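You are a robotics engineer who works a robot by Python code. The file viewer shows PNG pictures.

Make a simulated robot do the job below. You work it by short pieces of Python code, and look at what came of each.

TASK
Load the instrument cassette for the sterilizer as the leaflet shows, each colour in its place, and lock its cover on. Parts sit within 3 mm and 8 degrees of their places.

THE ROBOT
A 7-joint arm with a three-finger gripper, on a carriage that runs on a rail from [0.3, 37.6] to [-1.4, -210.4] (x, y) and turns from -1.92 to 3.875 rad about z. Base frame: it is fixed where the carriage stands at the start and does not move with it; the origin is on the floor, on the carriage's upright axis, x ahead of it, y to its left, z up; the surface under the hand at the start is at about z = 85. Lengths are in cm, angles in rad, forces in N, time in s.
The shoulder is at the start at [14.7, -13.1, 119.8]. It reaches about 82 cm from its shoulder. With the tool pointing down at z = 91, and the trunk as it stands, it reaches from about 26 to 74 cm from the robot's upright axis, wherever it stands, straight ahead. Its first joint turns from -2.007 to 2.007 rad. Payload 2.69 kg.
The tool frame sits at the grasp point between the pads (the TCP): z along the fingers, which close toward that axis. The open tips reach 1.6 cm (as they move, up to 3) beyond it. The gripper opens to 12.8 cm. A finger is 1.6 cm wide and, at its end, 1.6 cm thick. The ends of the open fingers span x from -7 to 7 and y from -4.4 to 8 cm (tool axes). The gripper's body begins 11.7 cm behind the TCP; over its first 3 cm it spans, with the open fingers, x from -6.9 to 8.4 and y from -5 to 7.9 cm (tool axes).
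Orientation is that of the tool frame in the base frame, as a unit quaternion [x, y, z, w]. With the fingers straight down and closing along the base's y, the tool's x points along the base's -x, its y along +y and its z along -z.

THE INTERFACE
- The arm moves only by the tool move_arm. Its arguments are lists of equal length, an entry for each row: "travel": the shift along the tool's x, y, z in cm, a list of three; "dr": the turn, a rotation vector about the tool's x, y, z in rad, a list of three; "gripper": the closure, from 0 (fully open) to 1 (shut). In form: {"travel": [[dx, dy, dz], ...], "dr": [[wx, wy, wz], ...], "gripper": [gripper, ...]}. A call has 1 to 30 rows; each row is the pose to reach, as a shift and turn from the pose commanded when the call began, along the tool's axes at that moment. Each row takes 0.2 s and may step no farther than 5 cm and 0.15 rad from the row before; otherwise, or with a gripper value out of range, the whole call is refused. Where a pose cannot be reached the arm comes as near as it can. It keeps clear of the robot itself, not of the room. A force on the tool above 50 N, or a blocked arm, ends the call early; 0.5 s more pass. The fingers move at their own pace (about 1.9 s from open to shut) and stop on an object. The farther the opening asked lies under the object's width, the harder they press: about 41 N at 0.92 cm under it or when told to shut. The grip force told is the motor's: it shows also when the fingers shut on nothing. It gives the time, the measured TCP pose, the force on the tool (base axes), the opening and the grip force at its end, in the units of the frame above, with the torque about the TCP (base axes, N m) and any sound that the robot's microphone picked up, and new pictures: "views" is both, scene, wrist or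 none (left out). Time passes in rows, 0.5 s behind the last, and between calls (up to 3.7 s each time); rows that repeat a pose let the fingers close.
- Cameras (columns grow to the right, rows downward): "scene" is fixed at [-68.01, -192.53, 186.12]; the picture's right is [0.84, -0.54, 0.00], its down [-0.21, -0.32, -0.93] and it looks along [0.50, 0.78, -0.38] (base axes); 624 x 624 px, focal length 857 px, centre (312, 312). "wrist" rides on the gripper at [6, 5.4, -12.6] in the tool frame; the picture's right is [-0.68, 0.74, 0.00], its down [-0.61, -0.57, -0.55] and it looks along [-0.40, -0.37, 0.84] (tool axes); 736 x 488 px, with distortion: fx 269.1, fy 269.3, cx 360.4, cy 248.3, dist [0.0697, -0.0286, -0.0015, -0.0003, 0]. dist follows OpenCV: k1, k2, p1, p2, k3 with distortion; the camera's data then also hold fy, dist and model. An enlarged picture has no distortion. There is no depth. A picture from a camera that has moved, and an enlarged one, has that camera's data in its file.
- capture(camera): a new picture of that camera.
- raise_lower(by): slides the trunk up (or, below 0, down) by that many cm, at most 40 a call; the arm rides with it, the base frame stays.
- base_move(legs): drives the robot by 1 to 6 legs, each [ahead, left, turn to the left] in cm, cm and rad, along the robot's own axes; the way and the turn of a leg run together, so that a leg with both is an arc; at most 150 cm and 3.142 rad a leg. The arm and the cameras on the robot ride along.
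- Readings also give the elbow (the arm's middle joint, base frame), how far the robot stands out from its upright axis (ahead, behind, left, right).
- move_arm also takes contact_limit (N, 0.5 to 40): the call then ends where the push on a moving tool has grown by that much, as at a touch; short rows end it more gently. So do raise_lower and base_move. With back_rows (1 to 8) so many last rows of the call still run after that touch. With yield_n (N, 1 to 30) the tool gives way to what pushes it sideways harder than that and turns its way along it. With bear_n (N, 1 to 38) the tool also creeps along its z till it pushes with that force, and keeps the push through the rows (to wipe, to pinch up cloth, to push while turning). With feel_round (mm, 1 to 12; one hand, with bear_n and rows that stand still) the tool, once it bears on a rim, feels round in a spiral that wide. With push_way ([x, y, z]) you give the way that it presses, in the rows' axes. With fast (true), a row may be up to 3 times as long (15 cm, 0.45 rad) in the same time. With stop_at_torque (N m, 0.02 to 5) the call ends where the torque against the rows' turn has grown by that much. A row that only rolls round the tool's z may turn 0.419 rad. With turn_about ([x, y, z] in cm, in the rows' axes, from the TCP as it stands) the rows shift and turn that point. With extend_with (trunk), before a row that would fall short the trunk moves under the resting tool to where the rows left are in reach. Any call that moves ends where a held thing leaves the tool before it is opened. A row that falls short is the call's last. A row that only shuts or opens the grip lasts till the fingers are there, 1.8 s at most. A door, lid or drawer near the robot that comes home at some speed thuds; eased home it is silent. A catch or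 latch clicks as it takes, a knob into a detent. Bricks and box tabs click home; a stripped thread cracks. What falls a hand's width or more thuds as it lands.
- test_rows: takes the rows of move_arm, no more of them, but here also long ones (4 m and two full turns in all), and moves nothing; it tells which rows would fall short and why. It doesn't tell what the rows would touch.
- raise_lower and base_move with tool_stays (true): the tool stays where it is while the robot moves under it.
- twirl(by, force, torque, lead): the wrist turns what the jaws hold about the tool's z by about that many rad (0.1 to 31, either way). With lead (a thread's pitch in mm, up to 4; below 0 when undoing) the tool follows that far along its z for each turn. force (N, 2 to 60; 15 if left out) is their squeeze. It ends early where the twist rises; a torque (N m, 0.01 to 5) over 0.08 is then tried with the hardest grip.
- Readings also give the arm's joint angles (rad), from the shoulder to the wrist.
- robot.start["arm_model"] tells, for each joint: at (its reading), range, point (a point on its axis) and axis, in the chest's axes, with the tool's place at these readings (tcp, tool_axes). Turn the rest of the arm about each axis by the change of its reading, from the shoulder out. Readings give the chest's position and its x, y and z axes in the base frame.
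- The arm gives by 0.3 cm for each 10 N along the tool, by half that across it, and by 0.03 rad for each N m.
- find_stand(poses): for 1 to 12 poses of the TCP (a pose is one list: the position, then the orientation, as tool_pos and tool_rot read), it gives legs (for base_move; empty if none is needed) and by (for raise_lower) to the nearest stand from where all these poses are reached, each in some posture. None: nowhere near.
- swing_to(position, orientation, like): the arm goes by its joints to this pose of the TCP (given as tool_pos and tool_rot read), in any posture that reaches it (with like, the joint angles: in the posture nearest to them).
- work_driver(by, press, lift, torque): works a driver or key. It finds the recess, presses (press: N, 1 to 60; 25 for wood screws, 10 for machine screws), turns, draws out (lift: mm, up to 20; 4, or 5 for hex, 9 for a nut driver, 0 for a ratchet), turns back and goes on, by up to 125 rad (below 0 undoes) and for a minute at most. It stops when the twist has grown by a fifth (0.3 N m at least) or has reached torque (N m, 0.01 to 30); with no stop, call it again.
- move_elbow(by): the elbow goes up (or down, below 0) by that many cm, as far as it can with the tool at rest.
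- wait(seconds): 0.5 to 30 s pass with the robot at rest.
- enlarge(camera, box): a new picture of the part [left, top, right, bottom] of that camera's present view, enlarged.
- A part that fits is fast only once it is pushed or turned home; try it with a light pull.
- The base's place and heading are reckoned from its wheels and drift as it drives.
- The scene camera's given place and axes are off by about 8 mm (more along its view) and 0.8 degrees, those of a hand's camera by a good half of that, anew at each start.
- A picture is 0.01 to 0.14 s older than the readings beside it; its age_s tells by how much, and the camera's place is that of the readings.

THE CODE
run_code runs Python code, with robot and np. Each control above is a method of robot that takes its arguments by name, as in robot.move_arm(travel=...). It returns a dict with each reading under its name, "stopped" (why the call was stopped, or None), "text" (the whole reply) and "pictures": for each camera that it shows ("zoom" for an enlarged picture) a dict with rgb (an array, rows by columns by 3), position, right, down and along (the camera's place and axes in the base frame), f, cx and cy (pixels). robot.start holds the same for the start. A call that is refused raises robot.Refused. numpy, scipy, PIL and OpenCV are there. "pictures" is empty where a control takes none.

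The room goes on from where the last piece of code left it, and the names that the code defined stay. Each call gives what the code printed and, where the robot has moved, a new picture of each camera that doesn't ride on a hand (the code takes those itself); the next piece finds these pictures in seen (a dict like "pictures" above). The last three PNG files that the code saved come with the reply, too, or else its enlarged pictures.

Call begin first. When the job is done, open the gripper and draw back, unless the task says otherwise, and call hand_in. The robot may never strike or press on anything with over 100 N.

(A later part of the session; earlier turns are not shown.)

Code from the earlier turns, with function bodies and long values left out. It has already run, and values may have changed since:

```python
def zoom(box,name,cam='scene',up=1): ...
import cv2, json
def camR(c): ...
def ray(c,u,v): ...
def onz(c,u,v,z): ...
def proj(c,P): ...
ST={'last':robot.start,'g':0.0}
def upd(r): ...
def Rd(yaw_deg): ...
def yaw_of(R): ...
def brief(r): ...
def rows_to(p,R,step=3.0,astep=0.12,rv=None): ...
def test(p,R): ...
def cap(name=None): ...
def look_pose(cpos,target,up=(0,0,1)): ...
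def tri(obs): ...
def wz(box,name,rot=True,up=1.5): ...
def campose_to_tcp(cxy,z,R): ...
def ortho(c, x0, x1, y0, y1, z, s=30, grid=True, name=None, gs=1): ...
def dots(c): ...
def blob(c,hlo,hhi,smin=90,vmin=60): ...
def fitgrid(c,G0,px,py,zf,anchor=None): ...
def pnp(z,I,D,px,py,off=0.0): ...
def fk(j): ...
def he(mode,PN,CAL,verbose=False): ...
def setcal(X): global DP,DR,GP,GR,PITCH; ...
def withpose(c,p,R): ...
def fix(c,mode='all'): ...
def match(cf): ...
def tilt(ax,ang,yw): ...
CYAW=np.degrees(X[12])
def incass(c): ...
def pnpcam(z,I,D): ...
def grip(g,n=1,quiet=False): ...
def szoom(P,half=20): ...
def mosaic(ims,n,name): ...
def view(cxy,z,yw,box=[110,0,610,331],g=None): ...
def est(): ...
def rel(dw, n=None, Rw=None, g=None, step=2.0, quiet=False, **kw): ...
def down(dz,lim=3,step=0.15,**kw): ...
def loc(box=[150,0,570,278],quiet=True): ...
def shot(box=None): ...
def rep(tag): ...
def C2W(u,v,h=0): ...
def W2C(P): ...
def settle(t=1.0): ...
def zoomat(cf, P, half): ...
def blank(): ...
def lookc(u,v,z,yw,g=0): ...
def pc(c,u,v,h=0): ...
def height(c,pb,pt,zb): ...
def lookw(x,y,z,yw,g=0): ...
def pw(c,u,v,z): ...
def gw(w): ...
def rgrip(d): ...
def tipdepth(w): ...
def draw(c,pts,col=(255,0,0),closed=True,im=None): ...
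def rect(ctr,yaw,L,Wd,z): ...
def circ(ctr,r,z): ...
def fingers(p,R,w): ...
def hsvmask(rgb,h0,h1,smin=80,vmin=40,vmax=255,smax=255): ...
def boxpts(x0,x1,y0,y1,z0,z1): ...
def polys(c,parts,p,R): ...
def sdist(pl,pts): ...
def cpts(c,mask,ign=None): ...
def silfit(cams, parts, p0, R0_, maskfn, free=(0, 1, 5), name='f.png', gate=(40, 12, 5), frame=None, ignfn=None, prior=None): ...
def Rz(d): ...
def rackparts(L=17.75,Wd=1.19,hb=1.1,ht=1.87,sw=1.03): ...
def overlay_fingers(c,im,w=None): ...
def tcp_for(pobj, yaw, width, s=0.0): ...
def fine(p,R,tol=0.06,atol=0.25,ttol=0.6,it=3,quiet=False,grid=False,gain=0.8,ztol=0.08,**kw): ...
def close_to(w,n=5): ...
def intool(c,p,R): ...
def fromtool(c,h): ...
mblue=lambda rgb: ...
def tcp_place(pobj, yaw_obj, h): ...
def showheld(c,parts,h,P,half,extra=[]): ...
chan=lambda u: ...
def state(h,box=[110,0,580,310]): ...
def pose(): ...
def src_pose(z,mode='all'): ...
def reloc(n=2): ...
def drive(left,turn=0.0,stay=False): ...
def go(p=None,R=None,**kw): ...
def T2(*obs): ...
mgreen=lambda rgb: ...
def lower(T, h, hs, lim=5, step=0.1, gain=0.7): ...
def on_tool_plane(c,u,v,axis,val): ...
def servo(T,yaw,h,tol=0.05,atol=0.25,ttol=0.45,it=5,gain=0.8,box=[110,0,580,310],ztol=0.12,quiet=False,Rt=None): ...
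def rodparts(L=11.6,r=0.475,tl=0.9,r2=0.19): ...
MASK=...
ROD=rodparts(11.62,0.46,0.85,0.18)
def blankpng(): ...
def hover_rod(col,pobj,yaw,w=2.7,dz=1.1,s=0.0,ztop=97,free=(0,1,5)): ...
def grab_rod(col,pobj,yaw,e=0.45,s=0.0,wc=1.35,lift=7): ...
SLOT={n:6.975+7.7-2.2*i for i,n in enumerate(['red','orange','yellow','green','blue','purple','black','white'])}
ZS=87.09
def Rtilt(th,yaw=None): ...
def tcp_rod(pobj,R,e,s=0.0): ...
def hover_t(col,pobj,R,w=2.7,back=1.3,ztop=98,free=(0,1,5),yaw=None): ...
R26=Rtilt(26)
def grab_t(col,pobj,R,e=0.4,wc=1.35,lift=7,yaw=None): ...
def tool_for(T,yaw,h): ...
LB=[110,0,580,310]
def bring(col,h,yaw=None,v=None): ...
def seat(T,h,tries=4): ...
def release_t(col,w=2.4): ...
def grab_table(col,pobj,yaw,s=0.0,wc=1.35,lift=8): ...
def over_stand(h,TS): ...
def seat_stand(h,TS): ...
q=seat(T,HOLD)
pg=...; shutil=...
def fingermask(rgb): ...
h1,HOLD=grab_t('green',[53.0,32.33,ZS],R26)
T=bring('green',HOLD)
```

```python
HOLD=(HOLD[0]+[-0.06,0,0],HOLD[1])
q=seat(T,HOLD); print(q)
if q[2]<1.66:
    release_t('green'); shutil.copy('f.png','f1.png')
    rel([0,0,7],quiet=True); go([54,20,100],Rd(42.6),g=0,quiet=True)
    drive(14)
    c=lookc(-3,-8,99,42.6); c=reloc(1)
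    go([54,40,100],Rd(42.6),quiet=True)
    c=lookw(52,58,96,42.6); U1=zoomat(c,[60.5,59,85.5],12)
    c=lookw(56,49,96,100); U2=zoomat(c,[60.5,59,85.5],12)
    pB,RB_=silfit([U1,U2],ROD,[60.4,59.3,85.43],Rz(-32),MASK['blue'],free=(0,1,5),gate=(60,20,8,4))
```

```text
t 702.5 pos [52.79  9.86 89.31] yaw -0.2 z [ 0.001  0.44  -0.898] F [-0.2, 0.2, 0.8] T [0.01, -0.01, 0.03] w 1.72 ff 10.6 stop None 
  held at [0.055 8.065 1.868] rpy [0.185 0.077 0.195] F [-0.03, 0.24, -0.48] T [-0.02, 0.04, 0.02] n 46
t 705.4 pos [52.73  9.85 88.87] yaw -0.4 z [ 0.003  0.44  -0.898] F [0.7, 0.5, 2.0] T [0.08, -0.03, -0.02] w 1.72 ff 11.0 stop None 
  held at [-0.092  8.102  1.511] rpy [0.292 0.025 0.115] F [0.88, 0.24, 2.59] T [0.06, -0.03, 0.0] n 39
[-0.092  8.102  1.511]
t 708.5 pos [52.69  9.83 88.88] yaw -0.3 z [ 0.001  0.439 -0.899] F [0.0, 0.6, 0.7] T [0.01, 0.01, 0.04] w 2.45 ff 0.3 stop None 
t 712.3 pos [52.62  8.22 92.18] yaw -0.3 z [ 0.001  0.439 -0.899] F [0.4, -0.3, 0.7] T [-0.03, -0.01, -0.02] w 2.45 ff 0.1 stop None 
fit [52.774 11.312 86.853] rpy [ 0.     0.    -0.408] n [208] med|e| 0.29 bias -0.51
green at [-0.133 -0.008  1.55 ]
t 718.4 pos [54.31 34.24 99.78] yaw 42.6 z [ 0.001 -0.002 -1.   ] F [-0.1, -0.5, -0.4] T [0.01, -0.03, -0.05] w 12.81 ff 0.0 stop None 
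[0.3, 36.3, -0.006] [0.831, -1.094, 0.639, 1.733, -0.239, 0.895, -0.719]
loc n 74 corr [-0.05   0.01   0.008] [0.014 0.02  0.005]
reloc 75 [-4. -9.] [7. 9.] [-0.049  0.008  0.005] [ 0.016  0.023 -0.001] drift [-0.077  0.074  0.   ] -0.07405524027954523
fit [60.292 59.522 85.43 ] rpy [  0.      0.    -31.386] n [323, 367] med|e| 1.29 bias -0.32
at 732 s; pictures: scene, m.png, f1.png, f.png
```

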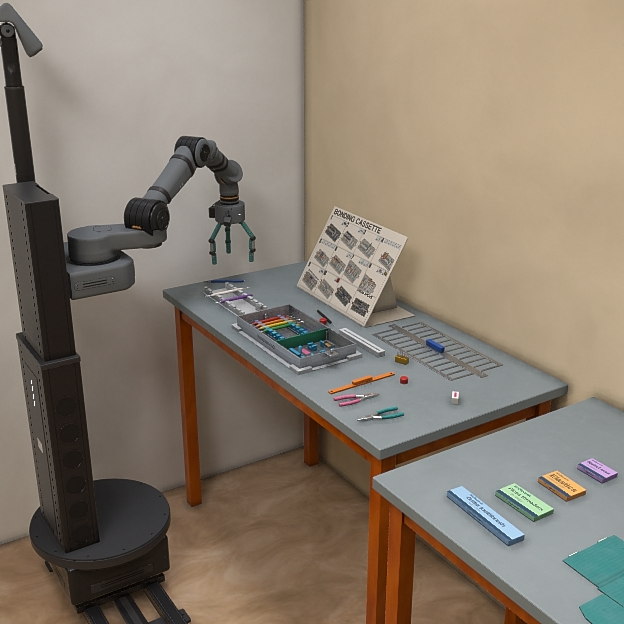

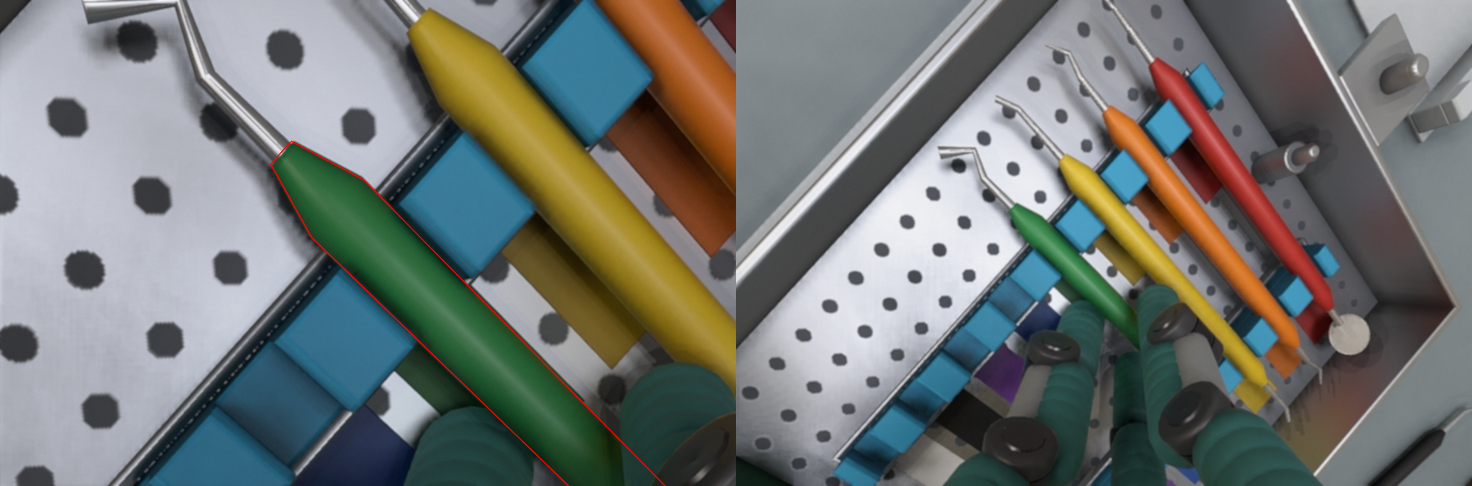

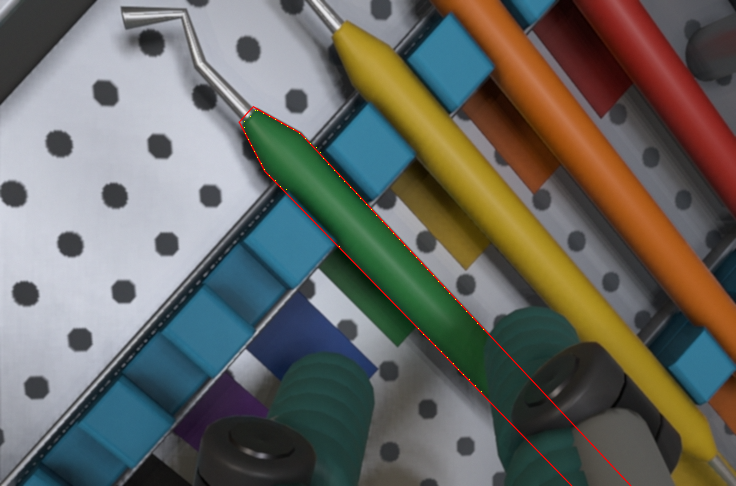

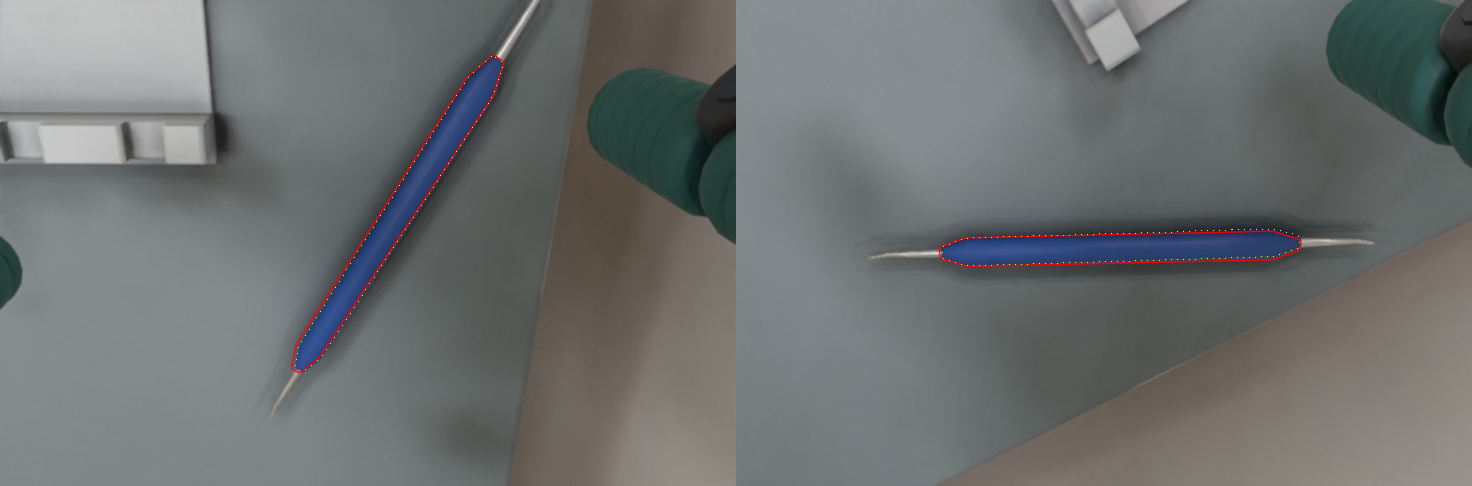

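```python
pobj,Robj=hover_t('blue',pB,Rd(148.6),w=3.0,yaw=148.6); print(ST['last']['joint angles']); shutil.copy('f.png','f1.png')
if np.linalg.norm(pobj-pB)<0.5:
    HOLD=grab_table('blue',pobj,Robj.as_euler('xyz',degrees=True)[2])
```

```text
fit [60.241 59.553 85.43 ] rpy [  0.      0.    149.225] n [194] med|e| 0.26 bias -0.50
[0.227, -0.845, 1.136, 1.133, -0.271, 1.023, -2.257]
t 742.0 pos [60.34 59.79 88.34] yaw 149.1 z [-0.004  0.001 -1.   ] F [0.2, -0.7, -0.4] T [-0.01, 0.0, 0.0] w 3.0 ff 0.1 stop None 
fit [60.228 59.525 85.43 ] rpy [  0.      0.    149.137] n [218] med|e| 0.31 bias -0.29
  off [0.033 0.038 0.   ] [0.009 0.35  2.829]
t 745.0 pos [60.31 59.96 87.91] yaw 149.1 z [-0.002  0.001 -1.   ] F [0.1, 0.4, -0.3] T [0.06, -0.05, -0.01] w 3.0 ff 0.0 stop stopped in row 9: the force on the tool changed by as much as was asked; the commanded pose now lies on the row's line, as far along as the tool got 
touch z 84.95970998255429
fit [60.24  59.454 85.41 ] rpy [  0.      0.    148.986] n [222] med|e| 0.33 bias -0.44
before closing [0.032 0.332 2.57 ]
t 747.8 pos [60.38 59.85 87.98] yaw 149.3 z [ 0.003 -0.003 -1.   ] F [0.5, 0.4, -0.3] T [0.0, 0.01, 0.03] w 1.7 ff 13.3 stop None 
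F [-0.22, -0.11, -0.46]
fit [60.194 59.567 86.377] rpy [ -0.033   0.304 149.098] n [177] med|e| 0.28 bias -0.46
hold [0.032 0.4   2.57 ] [0.013 0.425 2.57 ] [0.    0.    0.054]
t 753.6 pos [60.27 59.81 96.06] yaw 149.3 z [ 0.006 -0.002 -1.   ] F [0.5, -1.5, 0.4] T [0.02, 0.02, -0.03] w 1.7 ff 12.7 stop None
at 754 s; pictures: scene, f1.png, f0.png, f.png
```

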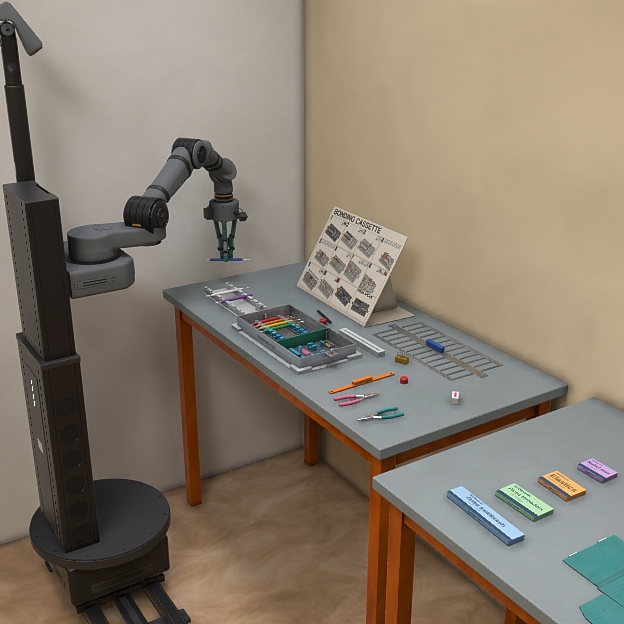

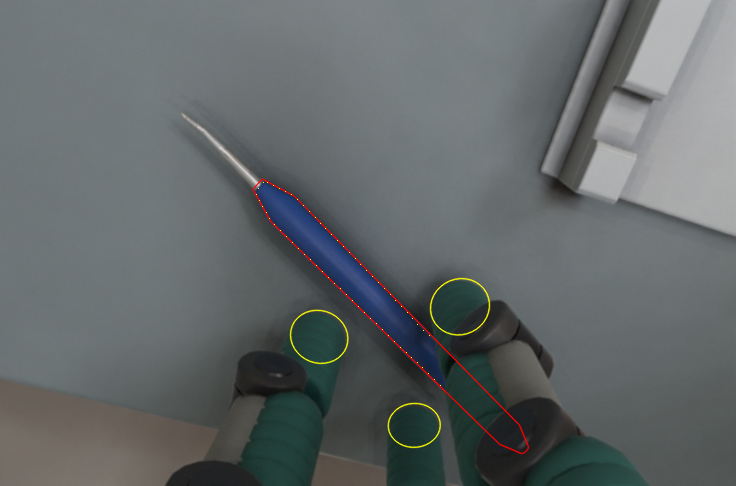

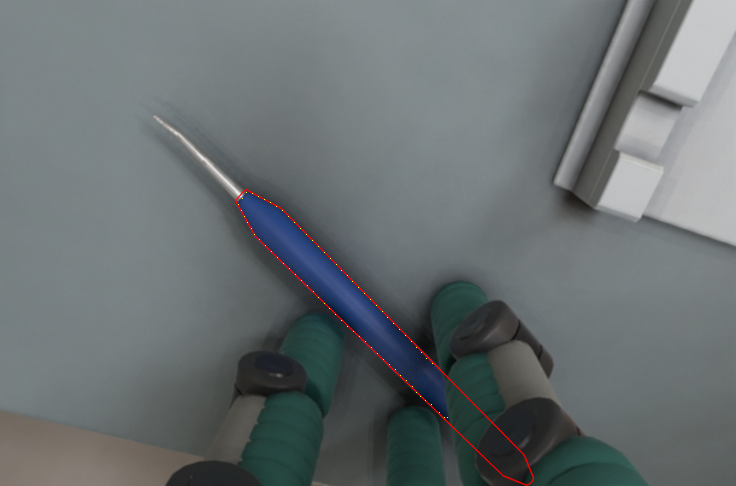

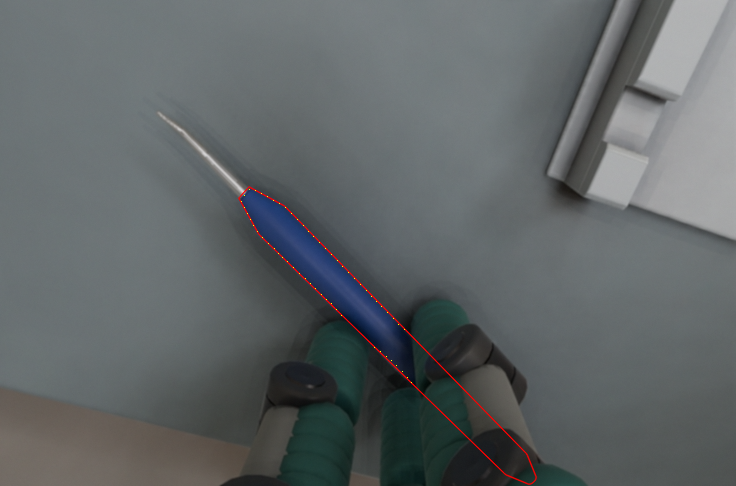

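```python
TS=np.array([53.19,52.76,ZS])
go([56,54,96],Rd(70),quiet=True)
c,z=over_stand(HOLD,TS)
if seat_stand(HOLD,TS):
    close_to(2.6,5); rel([0,0,1.5],step=0.3,contact_limit=3,quiet=True); rel([0,0,6],quiet=True)
    pobj,Robj=hover_t('blue',TS,R26); print(ST['last']['joint angles'])
```

```text
fine 0 err [ 0.168  0.027 -0.191] [-0.097  0.113  0.308] 
  fine 1 err [ 0.147  0.053 -0.135] [-0.074  0.106  0.356] 
  fine 2 err [-0.043 -0.026  0.054] [-0.084  0.073 -0.076] 
t 768.8 pos [53.25 52.4  90.16] yaw -0.2 z [ 0.     0.002 -1.   ] F [-1.2, -0.6, -0.5] T [0.0, -0.02, 0.03] w 1.7 ff 12.5 stop None 
  rod-seat [0.094 0.098 0.468] [0.1, -0.15, -0.03]
t 771.8 pos [53.09 52.34 89.67] yaw -0.2 z [ 0.     0.002 -1.   ] F [0.7, 0.1, -0.1] T [0.0, 0.03, 0.0] w 1.7 ff 12.3 stop stopped in row 9: the force on the tool changed by as much as was asked; the commanded pose now lies on the row's line, as far along as the tool got 
  rod-seat [-0.029 -0.036  0.018] [-0.21, -0.12, 0.34]
t 774.5 pos [53.09 52.34 89.67] yaw -0.2 z [ 0.     0.002 -1.   ] F [-0.3, -0.6, 0.1] T [0.01, 0.0, 0.01] w 2.56 ff 0.0 stop None 
fit [53.114 52.728 87.09 ] rpy [ 0.     0.    -0.091] n [188] med|e| 0.30 bias -1.32
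[0.993, -1.382, 1.004, 1.592, 0.733, 0.628, -0.548]
at 785 s; pictures: scene, m.png, f.png
```

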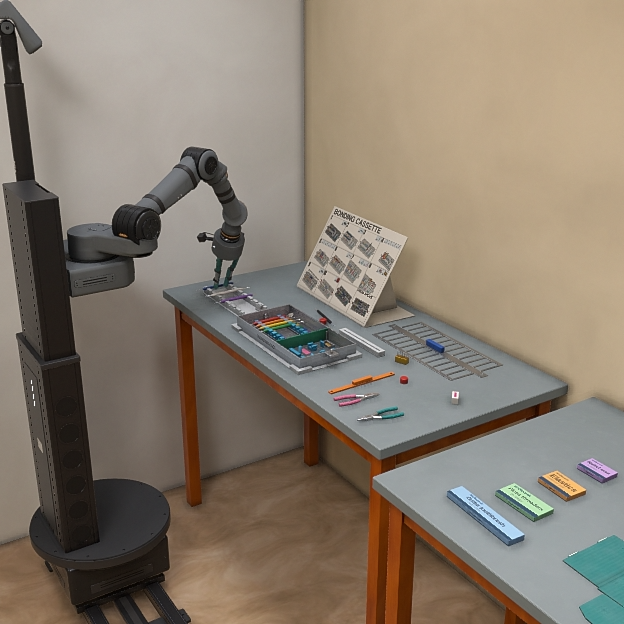

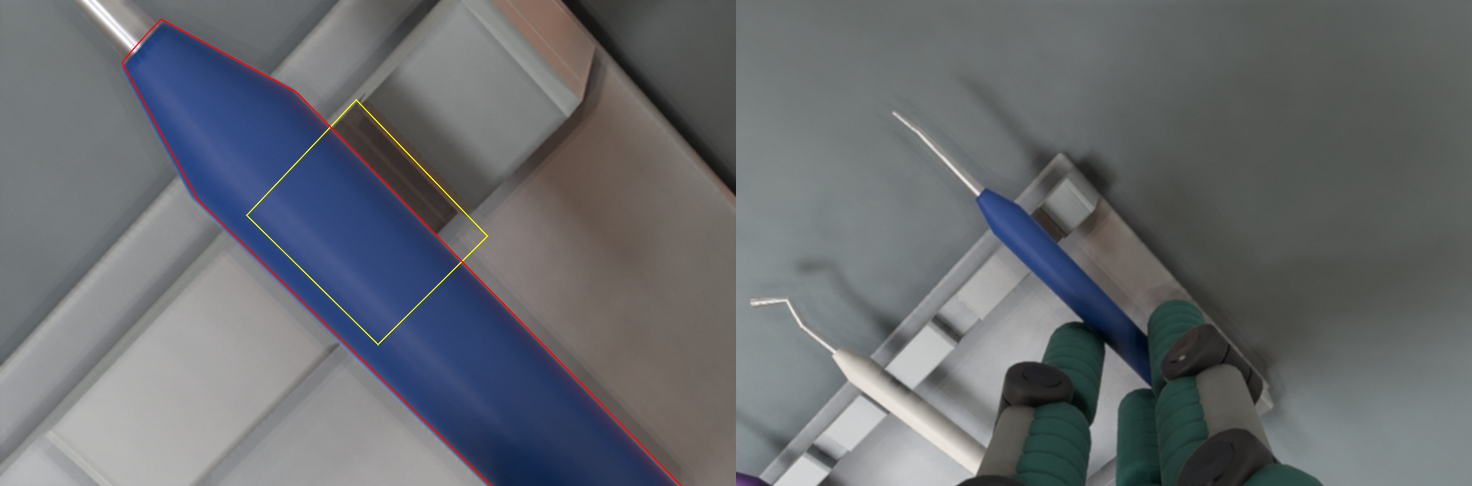

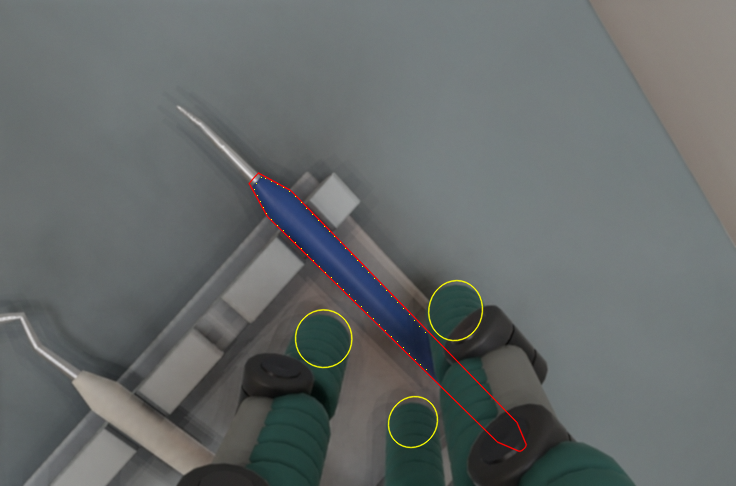

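```python
h1,HOLD=grab_t('blue',[53.15,52.74,ZS],R26,lift=8)
drive(-22)
p,R=tool_for(C2W(0,SLOT['blue'],8.5),CYAW,HOLD); go(p,R,step=2.5); settle(); reloc(1)
T=bring('blue',HOLD)
```

```text
t 786.6 pos [53.15 51.22 89.6 ] yaw -0.0 z [ 0.002  0.436 -0.9  ] F [-0.6, -0.2, 0.1] T [0.0, 0.01, -0.01] w 2.72 ff 0.1 stop None 
  fine 0 err [-0.036 -0.032 -0.404] [ 0.129  0.091 -0.311] 
  fine 1 err [ 0.067  0.089 -0.054] [ 0.15   0.064 -0.259] 
  fine 2 err [-0.07  -0.039  0.003] [-0.118 -0.328  0.173] 
t 792.4 pos [53.16 51.22 89.2 ] yaw -0.6 z [ 0.001  0.44  -0.898] F [0.3, -0.3, -0.2] T [0.02, 0.02, 0.02] w 1.72 ff 11.9 stop None 
F [0.07, -0.13, 0.07]
by place [0.061 0.38  2.539] [26.112  0.33  -0.171]
fit [53.354 52.741 88.408] rpy [ 0.042  0.295 -0.743] n [184] med|e| 0.33 bias -0.95
hold [0.061 0.41  2.539] [-0.001  0.39   2.529] [26.112  0.     0.116]
t 798.3 pos [53.21 51.21 96.95] yaw -0.6 z [ 0.001  0.44  -0.898] F [-0.2, 0.1, 0.1] T [-0.02, 0.0, -0.03] w 1.72 ff 11.9 stop None 
t 800.4 pos [53.12 29.25 96.89] yaw -0.9 z [ 0.004  0.44  -0.898] F [-0.4, -0.1, 0.7] T [0.02, 0.0, -0.03] w 1.72 ff 12.3 stop None 
[0.51, 14.61, -0.01] [0.918, -1.312, 0.827, 1.655, 0.585, 0.724, -0.419]
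t 802.7 pos [53.16  7.62 96.41] yaw -0.2 z [-0.003  0.442 -0.897] F [-0.4, 0.3, -0.8] T [-0.05, -0.01, 0.01] w 1.72 ff 11.6 stop None 
reloc 53 [-6. -1.] [ 7. 18.] [ 0.093 -0.038 -0.061] [0.011 0.    0.052] drift [ 0.023 -0.012  0.   ] -0.02227706197006571
  servo 0 err [-0.     0.052 -0.101] [ 0.139  0.221 -0.09 ] 50
t 810.9 pos [52.74  7.76 90.03] yaw -0.2 z [ 0.004  0.436 -0.9  ] F [0.7, -0.3, -0.7] T [-0.01, -0.02, 0.05] w 1.72 ff 12.0 stop None 
  held at [-0.123  5.868  2.734] rpy [-0.153 -0.179  0.093] F [-0.27, -0.14, -0.02] T [-0.03, 0.02, 0.01] n 46
  servo 0 err [ 0.126  0.008 -0.138] [ 0.134  0.219 -0.089] 47
  servo 1 err [-0.002 -0.018  0.024] [ 0.132  0.249 -0.083] 45
[1.168, -1.07, 1.016, 1.609, 0.524, 0.82, -0.934]
at 814 s; pictures: scene, f.png, m.png
```

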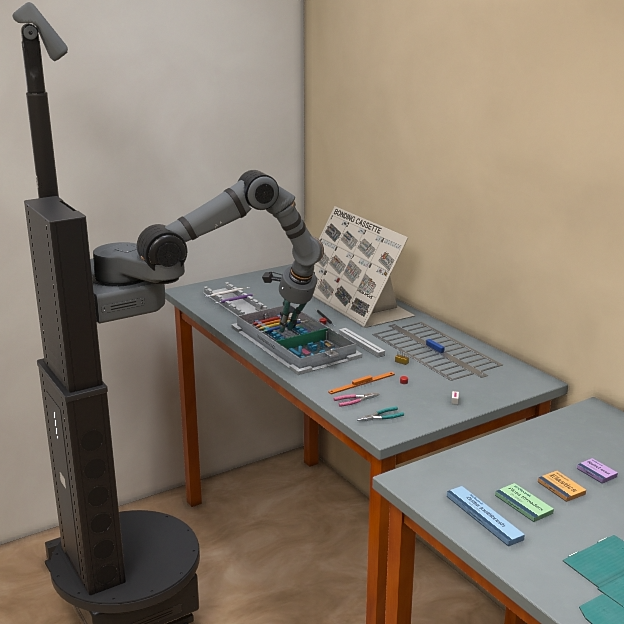

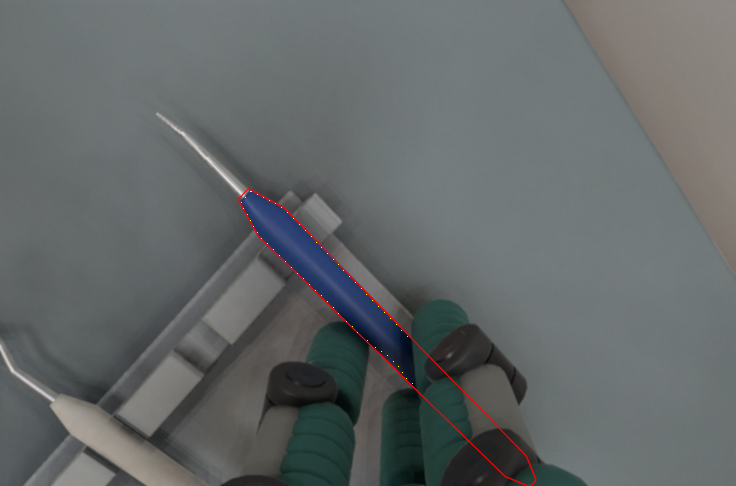

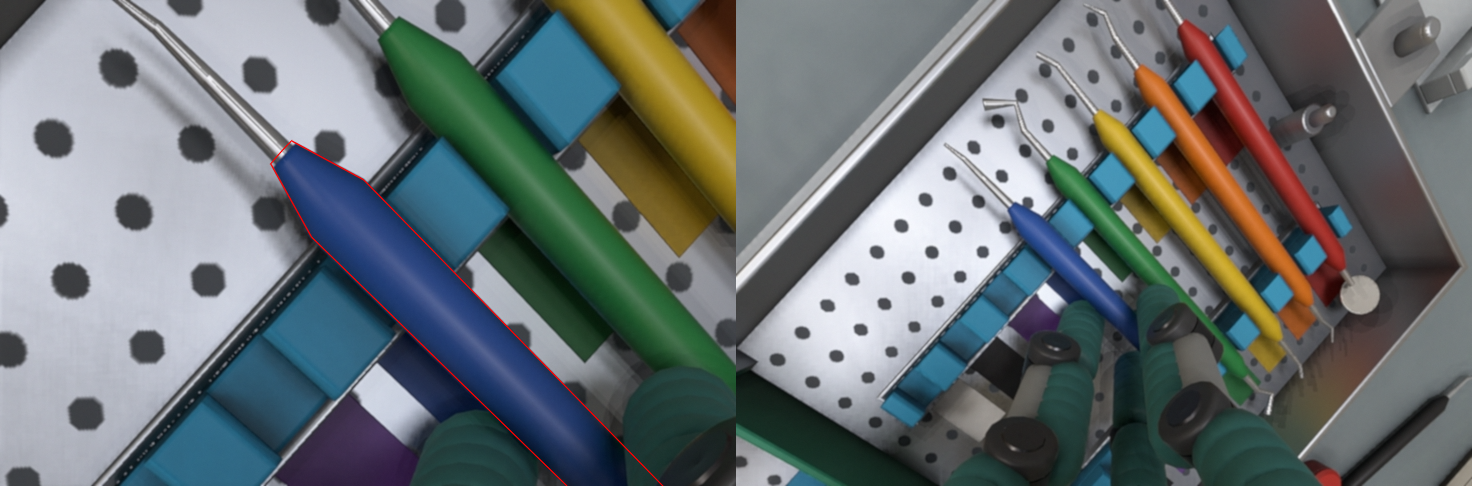

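```python
def trim(T,h,tol=0.08):
    for k in range(3):
        c=loc(LB); p,Ro=fromtool(c,h); d=T-p
        if abs(d[0])<tol: break
        rel([d[0]*0.9,d[1]*0.5,0.06 if k==0 else 0],contact_limit=4,quiet=True); state(h)
HOLD=(HOLD[0]+[-0.03,0,0],HOLD[1])
q=seat(T,HOLD); print(q)
if q[2]<1.66:
    trim(T,HOLD); release_t('blue'); shutil.copy('f.png','f1.png')
    rel([0,0,6],quiet=True)
    pp=np.array([53.09,39.12,ZS]); pobj,Robj=hover_t('purple',pp,R26); print(ST['last']['joint angles'])
```

```text
t 816.9 pos [52.82  7.72 89.27] yaw -0.2 z [ 0.006  0.436 -0.9  ] F [0.3, -0.3, 0.6] T [-0.02, 0.0, 0.03] w 1.72 ff 11.8 stop None 
  held at [-0.106  5.884  1.925] rpy [-0.125 -0.238  0.088] F [0.23, 0.16, -0.13] T [-0.02, 0.03, 0.03] n 44
t 820.3 pos [52.86  7.78 88.86] yaw -0.1 z [ 0.002  0.439 -0.899] F [-1.1, 0.7, 0.2] T [0.0, 0.06, 0.02] w 1.72 ff 12.1 stop stopped in row 10: the force on the tool changed by as much as was asked; the commanded pose now lies on the row's line, as far along as the tool got 
  held at [0.053 5.888 1.511] rpy [-0.1   -0.213  0.073] F [0.12, 0.17, 0.84] T [0.02, 0.01, -0.01] n 44
[0.053 5.888 1.511]
t 823.2 pos [52.86  7.77 88.87] yaw -0.2 z [ 0.004  0.439 -0.899] F [0.1, -0.9, -0.1] T [0.02, 0.0, 0.0] w 2.45 ff 0.1 stop None 
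t 826.8 pos [53.02  6.1  92.24] yaw -0.2 z [ 0.004  0.439 -0.899] F [0.8, -0.8, -0.1] T [0.01, -0.01, 0.01] w 2.45 ff 0.0 stop None 
fit [52.959  9.106 86.853] rpy [ 0.     0.    -0.275] n [228] med|e| 0.63 bias -0.12
blue at [ 0.069 -0.013  1.55 ]
fit [53.002 39.052 87.09 ] rpy [ 0.     0.    -0.333] n [196] med|e| 0.30 bias -0.76
[0.803, -1.353, 1.026, 1.534, 0.742, 0.583, -0.382]
at 839 s; pictures: scene, m.png, f1.png, f.png
```

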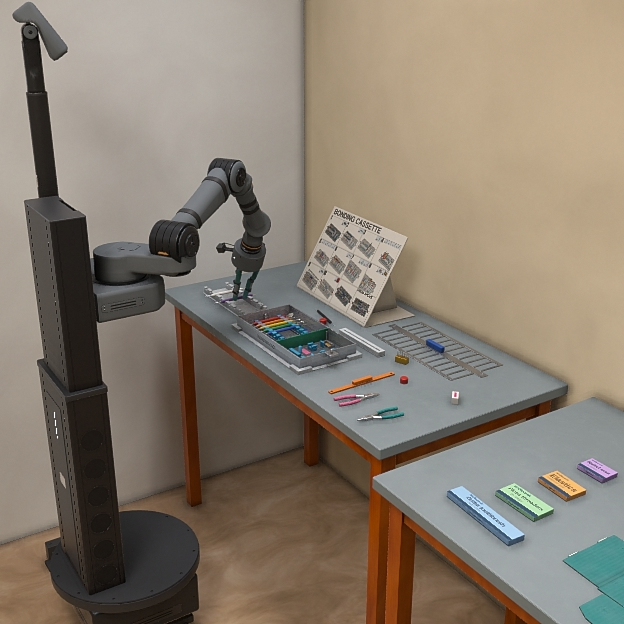

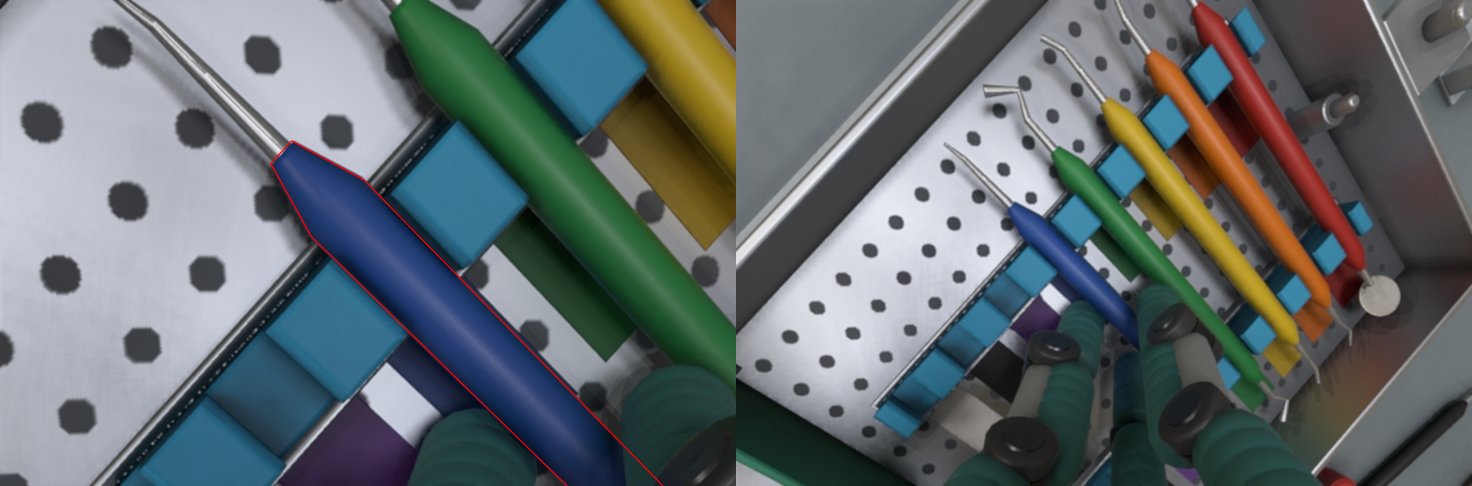

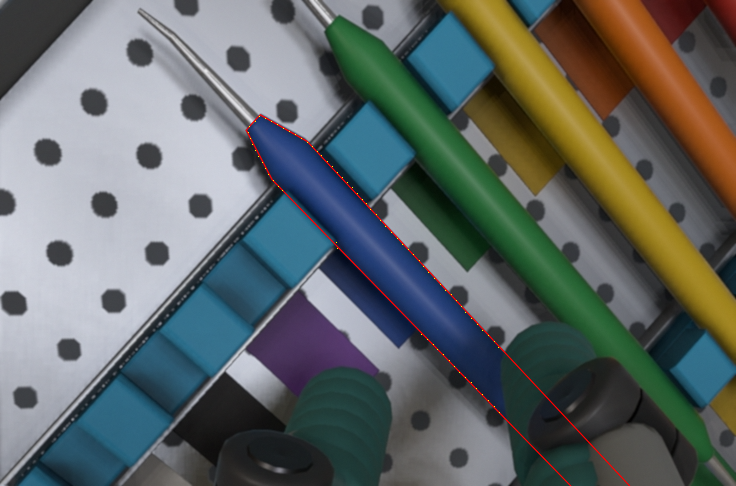

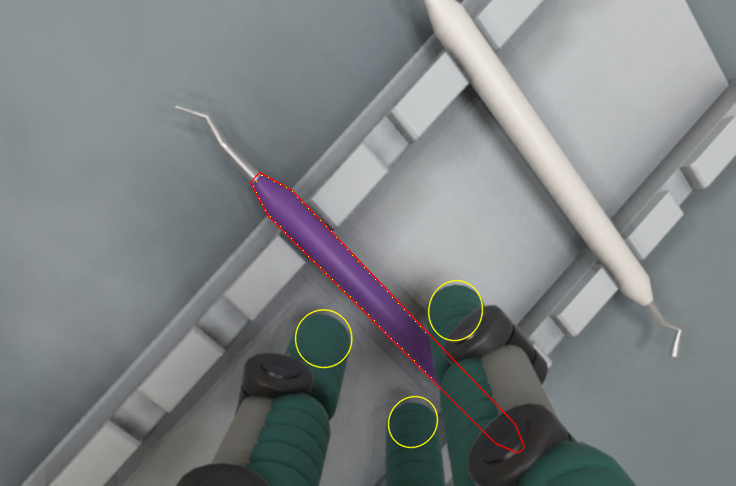

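```python
h1,HOLD=grab_t('purple',[53.04,39.07,ZS],R26)
T=bring('purple',HOLD)
```

```text
t 840.4 pos [53.08 37.48 89.41] yaw -0.7 z [ 0.005  0.439 -0.899] F [-0.3, 0.7, -0.5] T [0.04, 0.06, -0.03] w 2.72 ff 0.0 stop None 
  fine 0 err [-0.129  0.16  -0.255] [0.002 0.071 0.286] 
  fine 1 err [-0.126  0.054 -0.045] [0.032 0.09  0.274] 
  fine 2 err [ 0.055 -0.06  -0.042] [ 0.023  0.112 -0.267] 
  fine 3 err [-0.053  0.019  0.082] [ 0.041  0.102 -0.205] 
t 847.7 pos [53.03 37.61 89.02] yaw -0.5 z [ 0.006  0.439 -0.899] F [-0.5, -0.4, -0.1] T [0.0, 0.02, 0.02] w 1.71 ff 11.7 stop None 
F [-0.08, 0.06, -0.14]
by place [0.027 0.438 2.454] [25.951 -0.065 -0.093]
fit [52.797 39.109 88.566] rpy [-0.011 -0.09  -0.589] n [194] med|e| 0.30 bias -0.76
hold [0.027 0.41  2.454] [0.085 0.401 2.449] [25.951  0.     0.012]
t 853.2 pos [53.08 37.51 96.33] yaw -0.6 z [ 0.006  0.439 -0.899] F [0.0, -0.4, 0.2] T [-0.01, 0.01, -0.02] w 1.71 ff 10.8 stop None 
  servo 0 err [-0.036 -0.041 -0.072] [-0.089  0.094  0.136] 48
t 863.0 pos [53.    5.58 90.14] yaw -0.6 z [ 0.004  0.439 -0.899] F [-0.6, 0.1, -0.1] T [0.0, -0.03, -0.02] w 1.71 ff 11.5 stop None 
  held at [0.08  3.805 2.863] rpy [ 0.06  -0.111 -0.145] F [-0.1, 0.02, 0.23] T [0.02, 0.01, -0.02] n 38
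  servo 0 err [-0.079 -0.127 -0.277] [-0.071  0.191  0.152] 39
  servo 1 err [-0.021 -0.048  0.001] [-0.065  0.049  0.154] 34
[1.183, -1.037, 1.037, 1.573, 0.48, 0.853, -0.948]
at 866 s; pictures: scene, f.png, m.png
```

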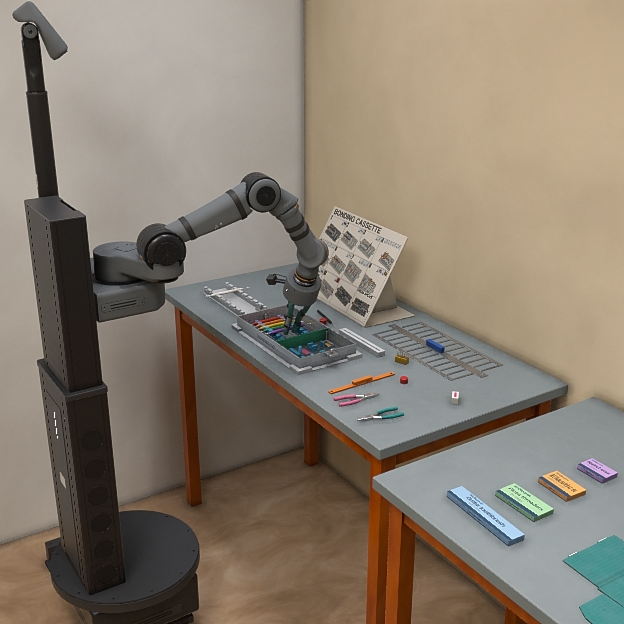

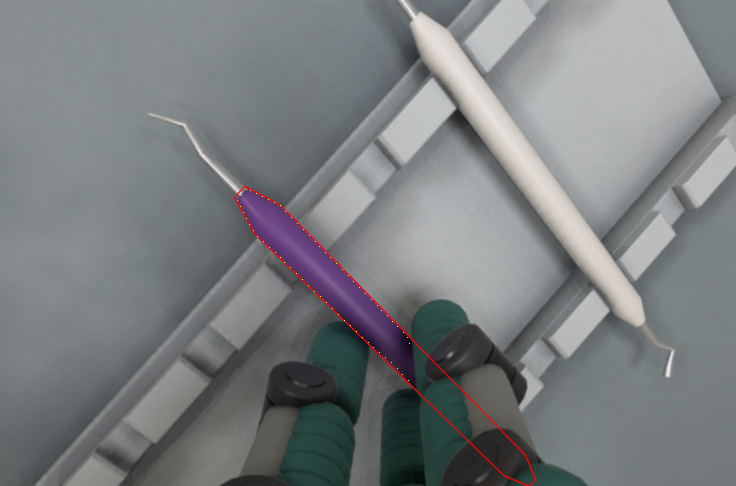

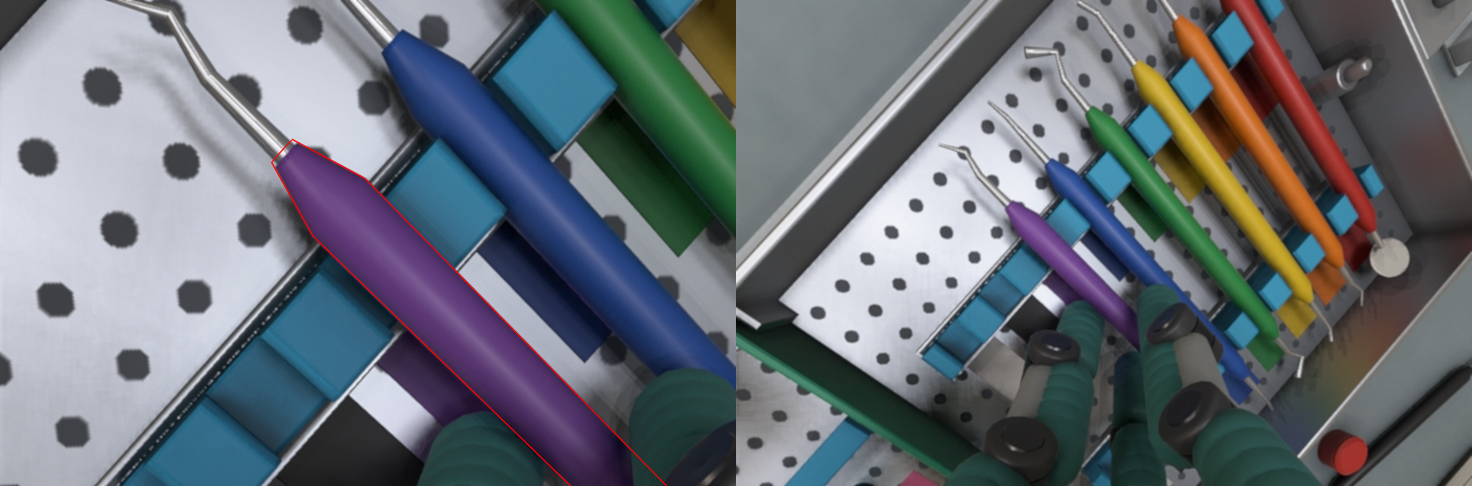

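```python
HOLD=(HOLD[0]+[-0.04,0,0],HOLD[1])
q=seat(T,HOLD,2); print(q)
if q[2]<1.72:
    trim(T,HOLD); release_t('purple'); shutil.copy('f.png','f1.png')
    rel([0,0,7],quiet=True); go([56,10,100],Rd(42.6),g=0,quiet=True)
    c=lookw(60,13,96,42.6); K1=zoomat(c,[70.5,13,85.5],12)
    c=lookw(66,3,96,110); K2=zoomat(c,[70.5,12,85.5],12)
    pK,RK=silfit([K1,K2],ROD,[70.6,13.7,85.43],Rz(79),MASK['black'],free=(0,1,5),gate=(40,15,6,3))
```

```text
t 869.1 pos [52.81  5.5  89.1 ] yaw -0.6 z [ 0.006  0.439 -0.899] F [0.4, 0.9, -1.1] T [0.01, 0.01, 0.01] w 1.71 ff 11.1 stop None 
  held at [-0.026  3.663  1.823] rpy [ 0.095 -0.161 -0.151] F [-0.18, -0.09, -0.17] T [0.0, -0.02, 0.0] n 34
t 871.7 pos [52.87  5.4  88.73] yaw -0.4 z [ 0.003  0.439 -0.899] F [-0.6, -0.8, 3.1] T [0.07, 0.03, 0.03] w 1.71 ff 11.1 stop None 
  held at [0.008 3.722 1.545] rpy [ 0.155 -0.177 -0.124] F [-0.01, -0.05, 2.69] T [0.04, -0.03, 0.01] n 35
[0.008 3.722 1.545]
t 874.7 pos [52.92  5.38 88.76] yaw -0.5 z [ 0.006  0.439 -0.899] F [1.2, -1.6, 2.2] T [-0.01, 0.02, -0.01] w 2.38 ff 0.2 stop None 
t 878.4 pos [52.86  3.87 92.15] yaw -0.6 z [ 0.004  0.437 -0.9  ] F [0.2, -0.4, 0.2] T [-0.01, 0.0, 0.01] w 2.38 ff 0.0 stop None 
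fit [52.81   6.962 86.853] rpy [ 0.     0.    -0.321] n [243] med|e| 0.33 bias -0.63
purple at [-0.063  0.042  1.55 ]
fit [70.615 14.248 85.43 ] rpy [ 0.     0.    79.344] n [217, 118] med|e| 0.74 bias 4.53
at 888 s; pictures: scene, m.png, f1.png, f.png
```

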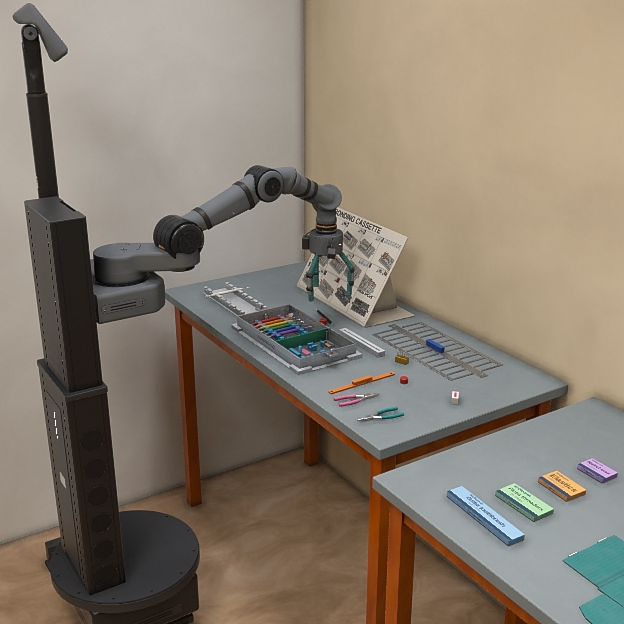

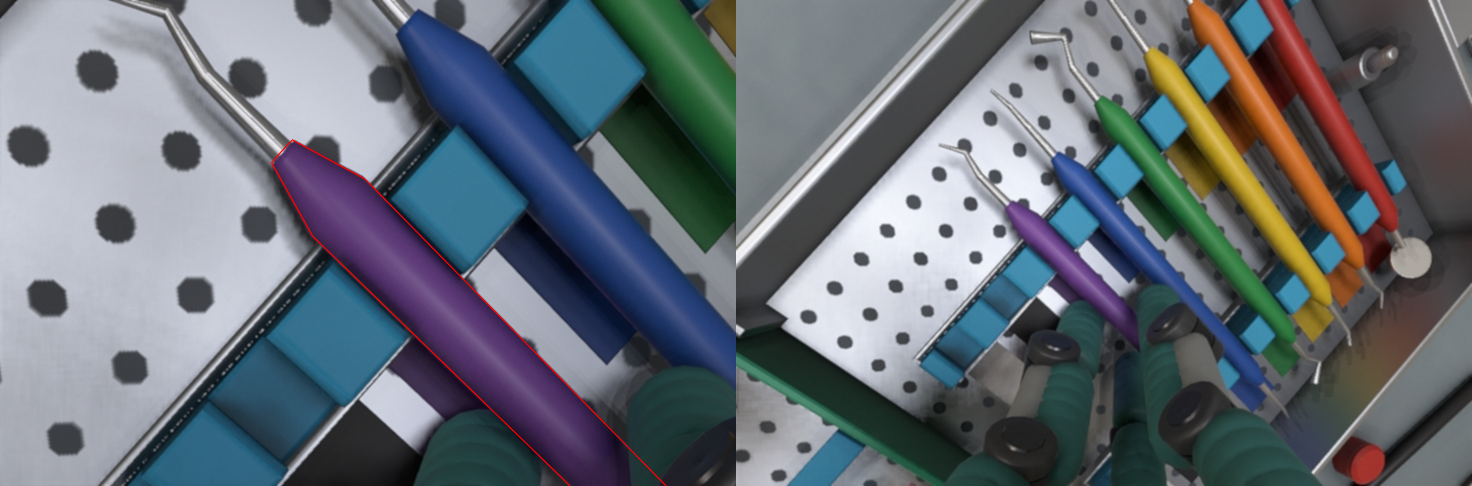

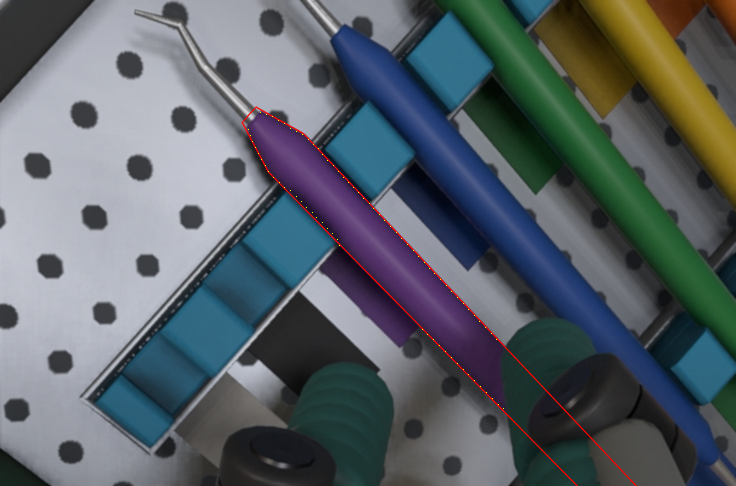

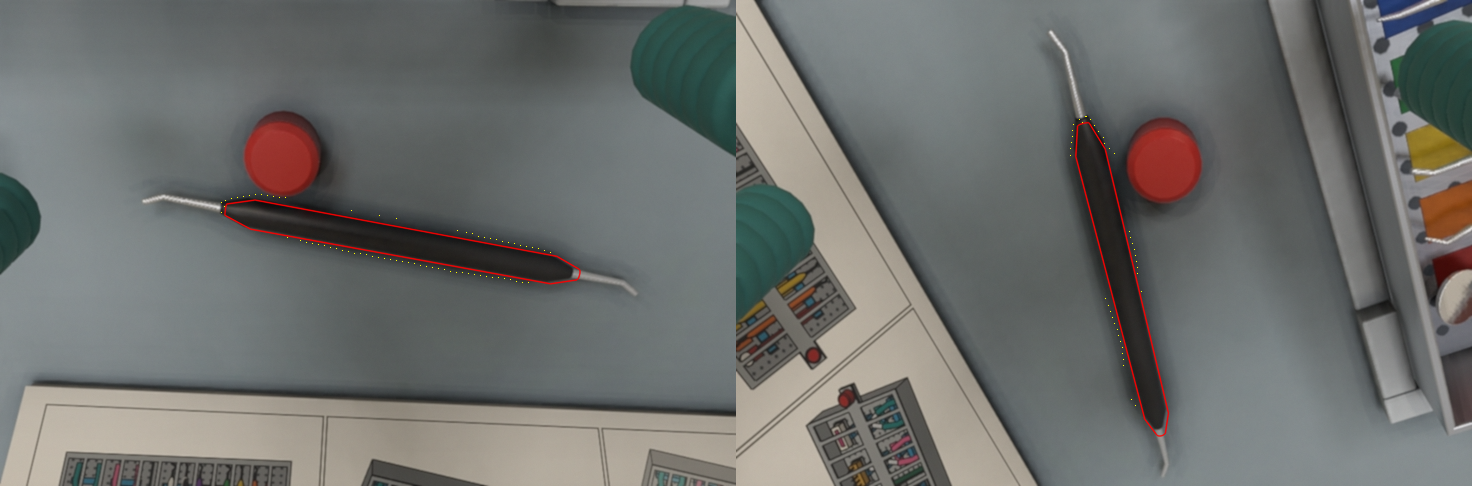

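```python
def mblack(rgb):
    f=cv2.GaussianBlur(rgb.astype(np.float32),(0,0),1.0); V=f.max(2)
    return ((f[...,0]-f[...,1]>-1.5)&(V<85)&(f[...,0]-f[...,1]<14))|(V<30)
MASK['black']=mblack
pK,RK=silfit([K1,K2],ROD,[70.6,14.1,85.43],Rz(79.3),MASK['black'],free=(0,1,5),gate=(10,6,3),name='f0.png')
print(test(tcp_rod(pK,Rd(79.3),0.45),Rd(79.3)))
pobj,Robj=hover_t('black',pK,Rd(79.3),w=3.0,yaw=79.3,ztop=96); print(ST['last']['joint angles'])
```

```text
fit [70.589 14.014 85.43 ] rpy [ 0.     0.    79.197] n [342, 310] med|e| 0.68 bias -0.41
every row is in reach
fit [70.565 14.097 85.43 ] rpy [ 0.     0.    78.879] n [238] med|e| 0.66 bias -0.91
[0.377, -0.499, 1.278, 0.812, -0.34, 1.234, -1.613]
at 894 s; pictures: scene, f0.png, f.png
```

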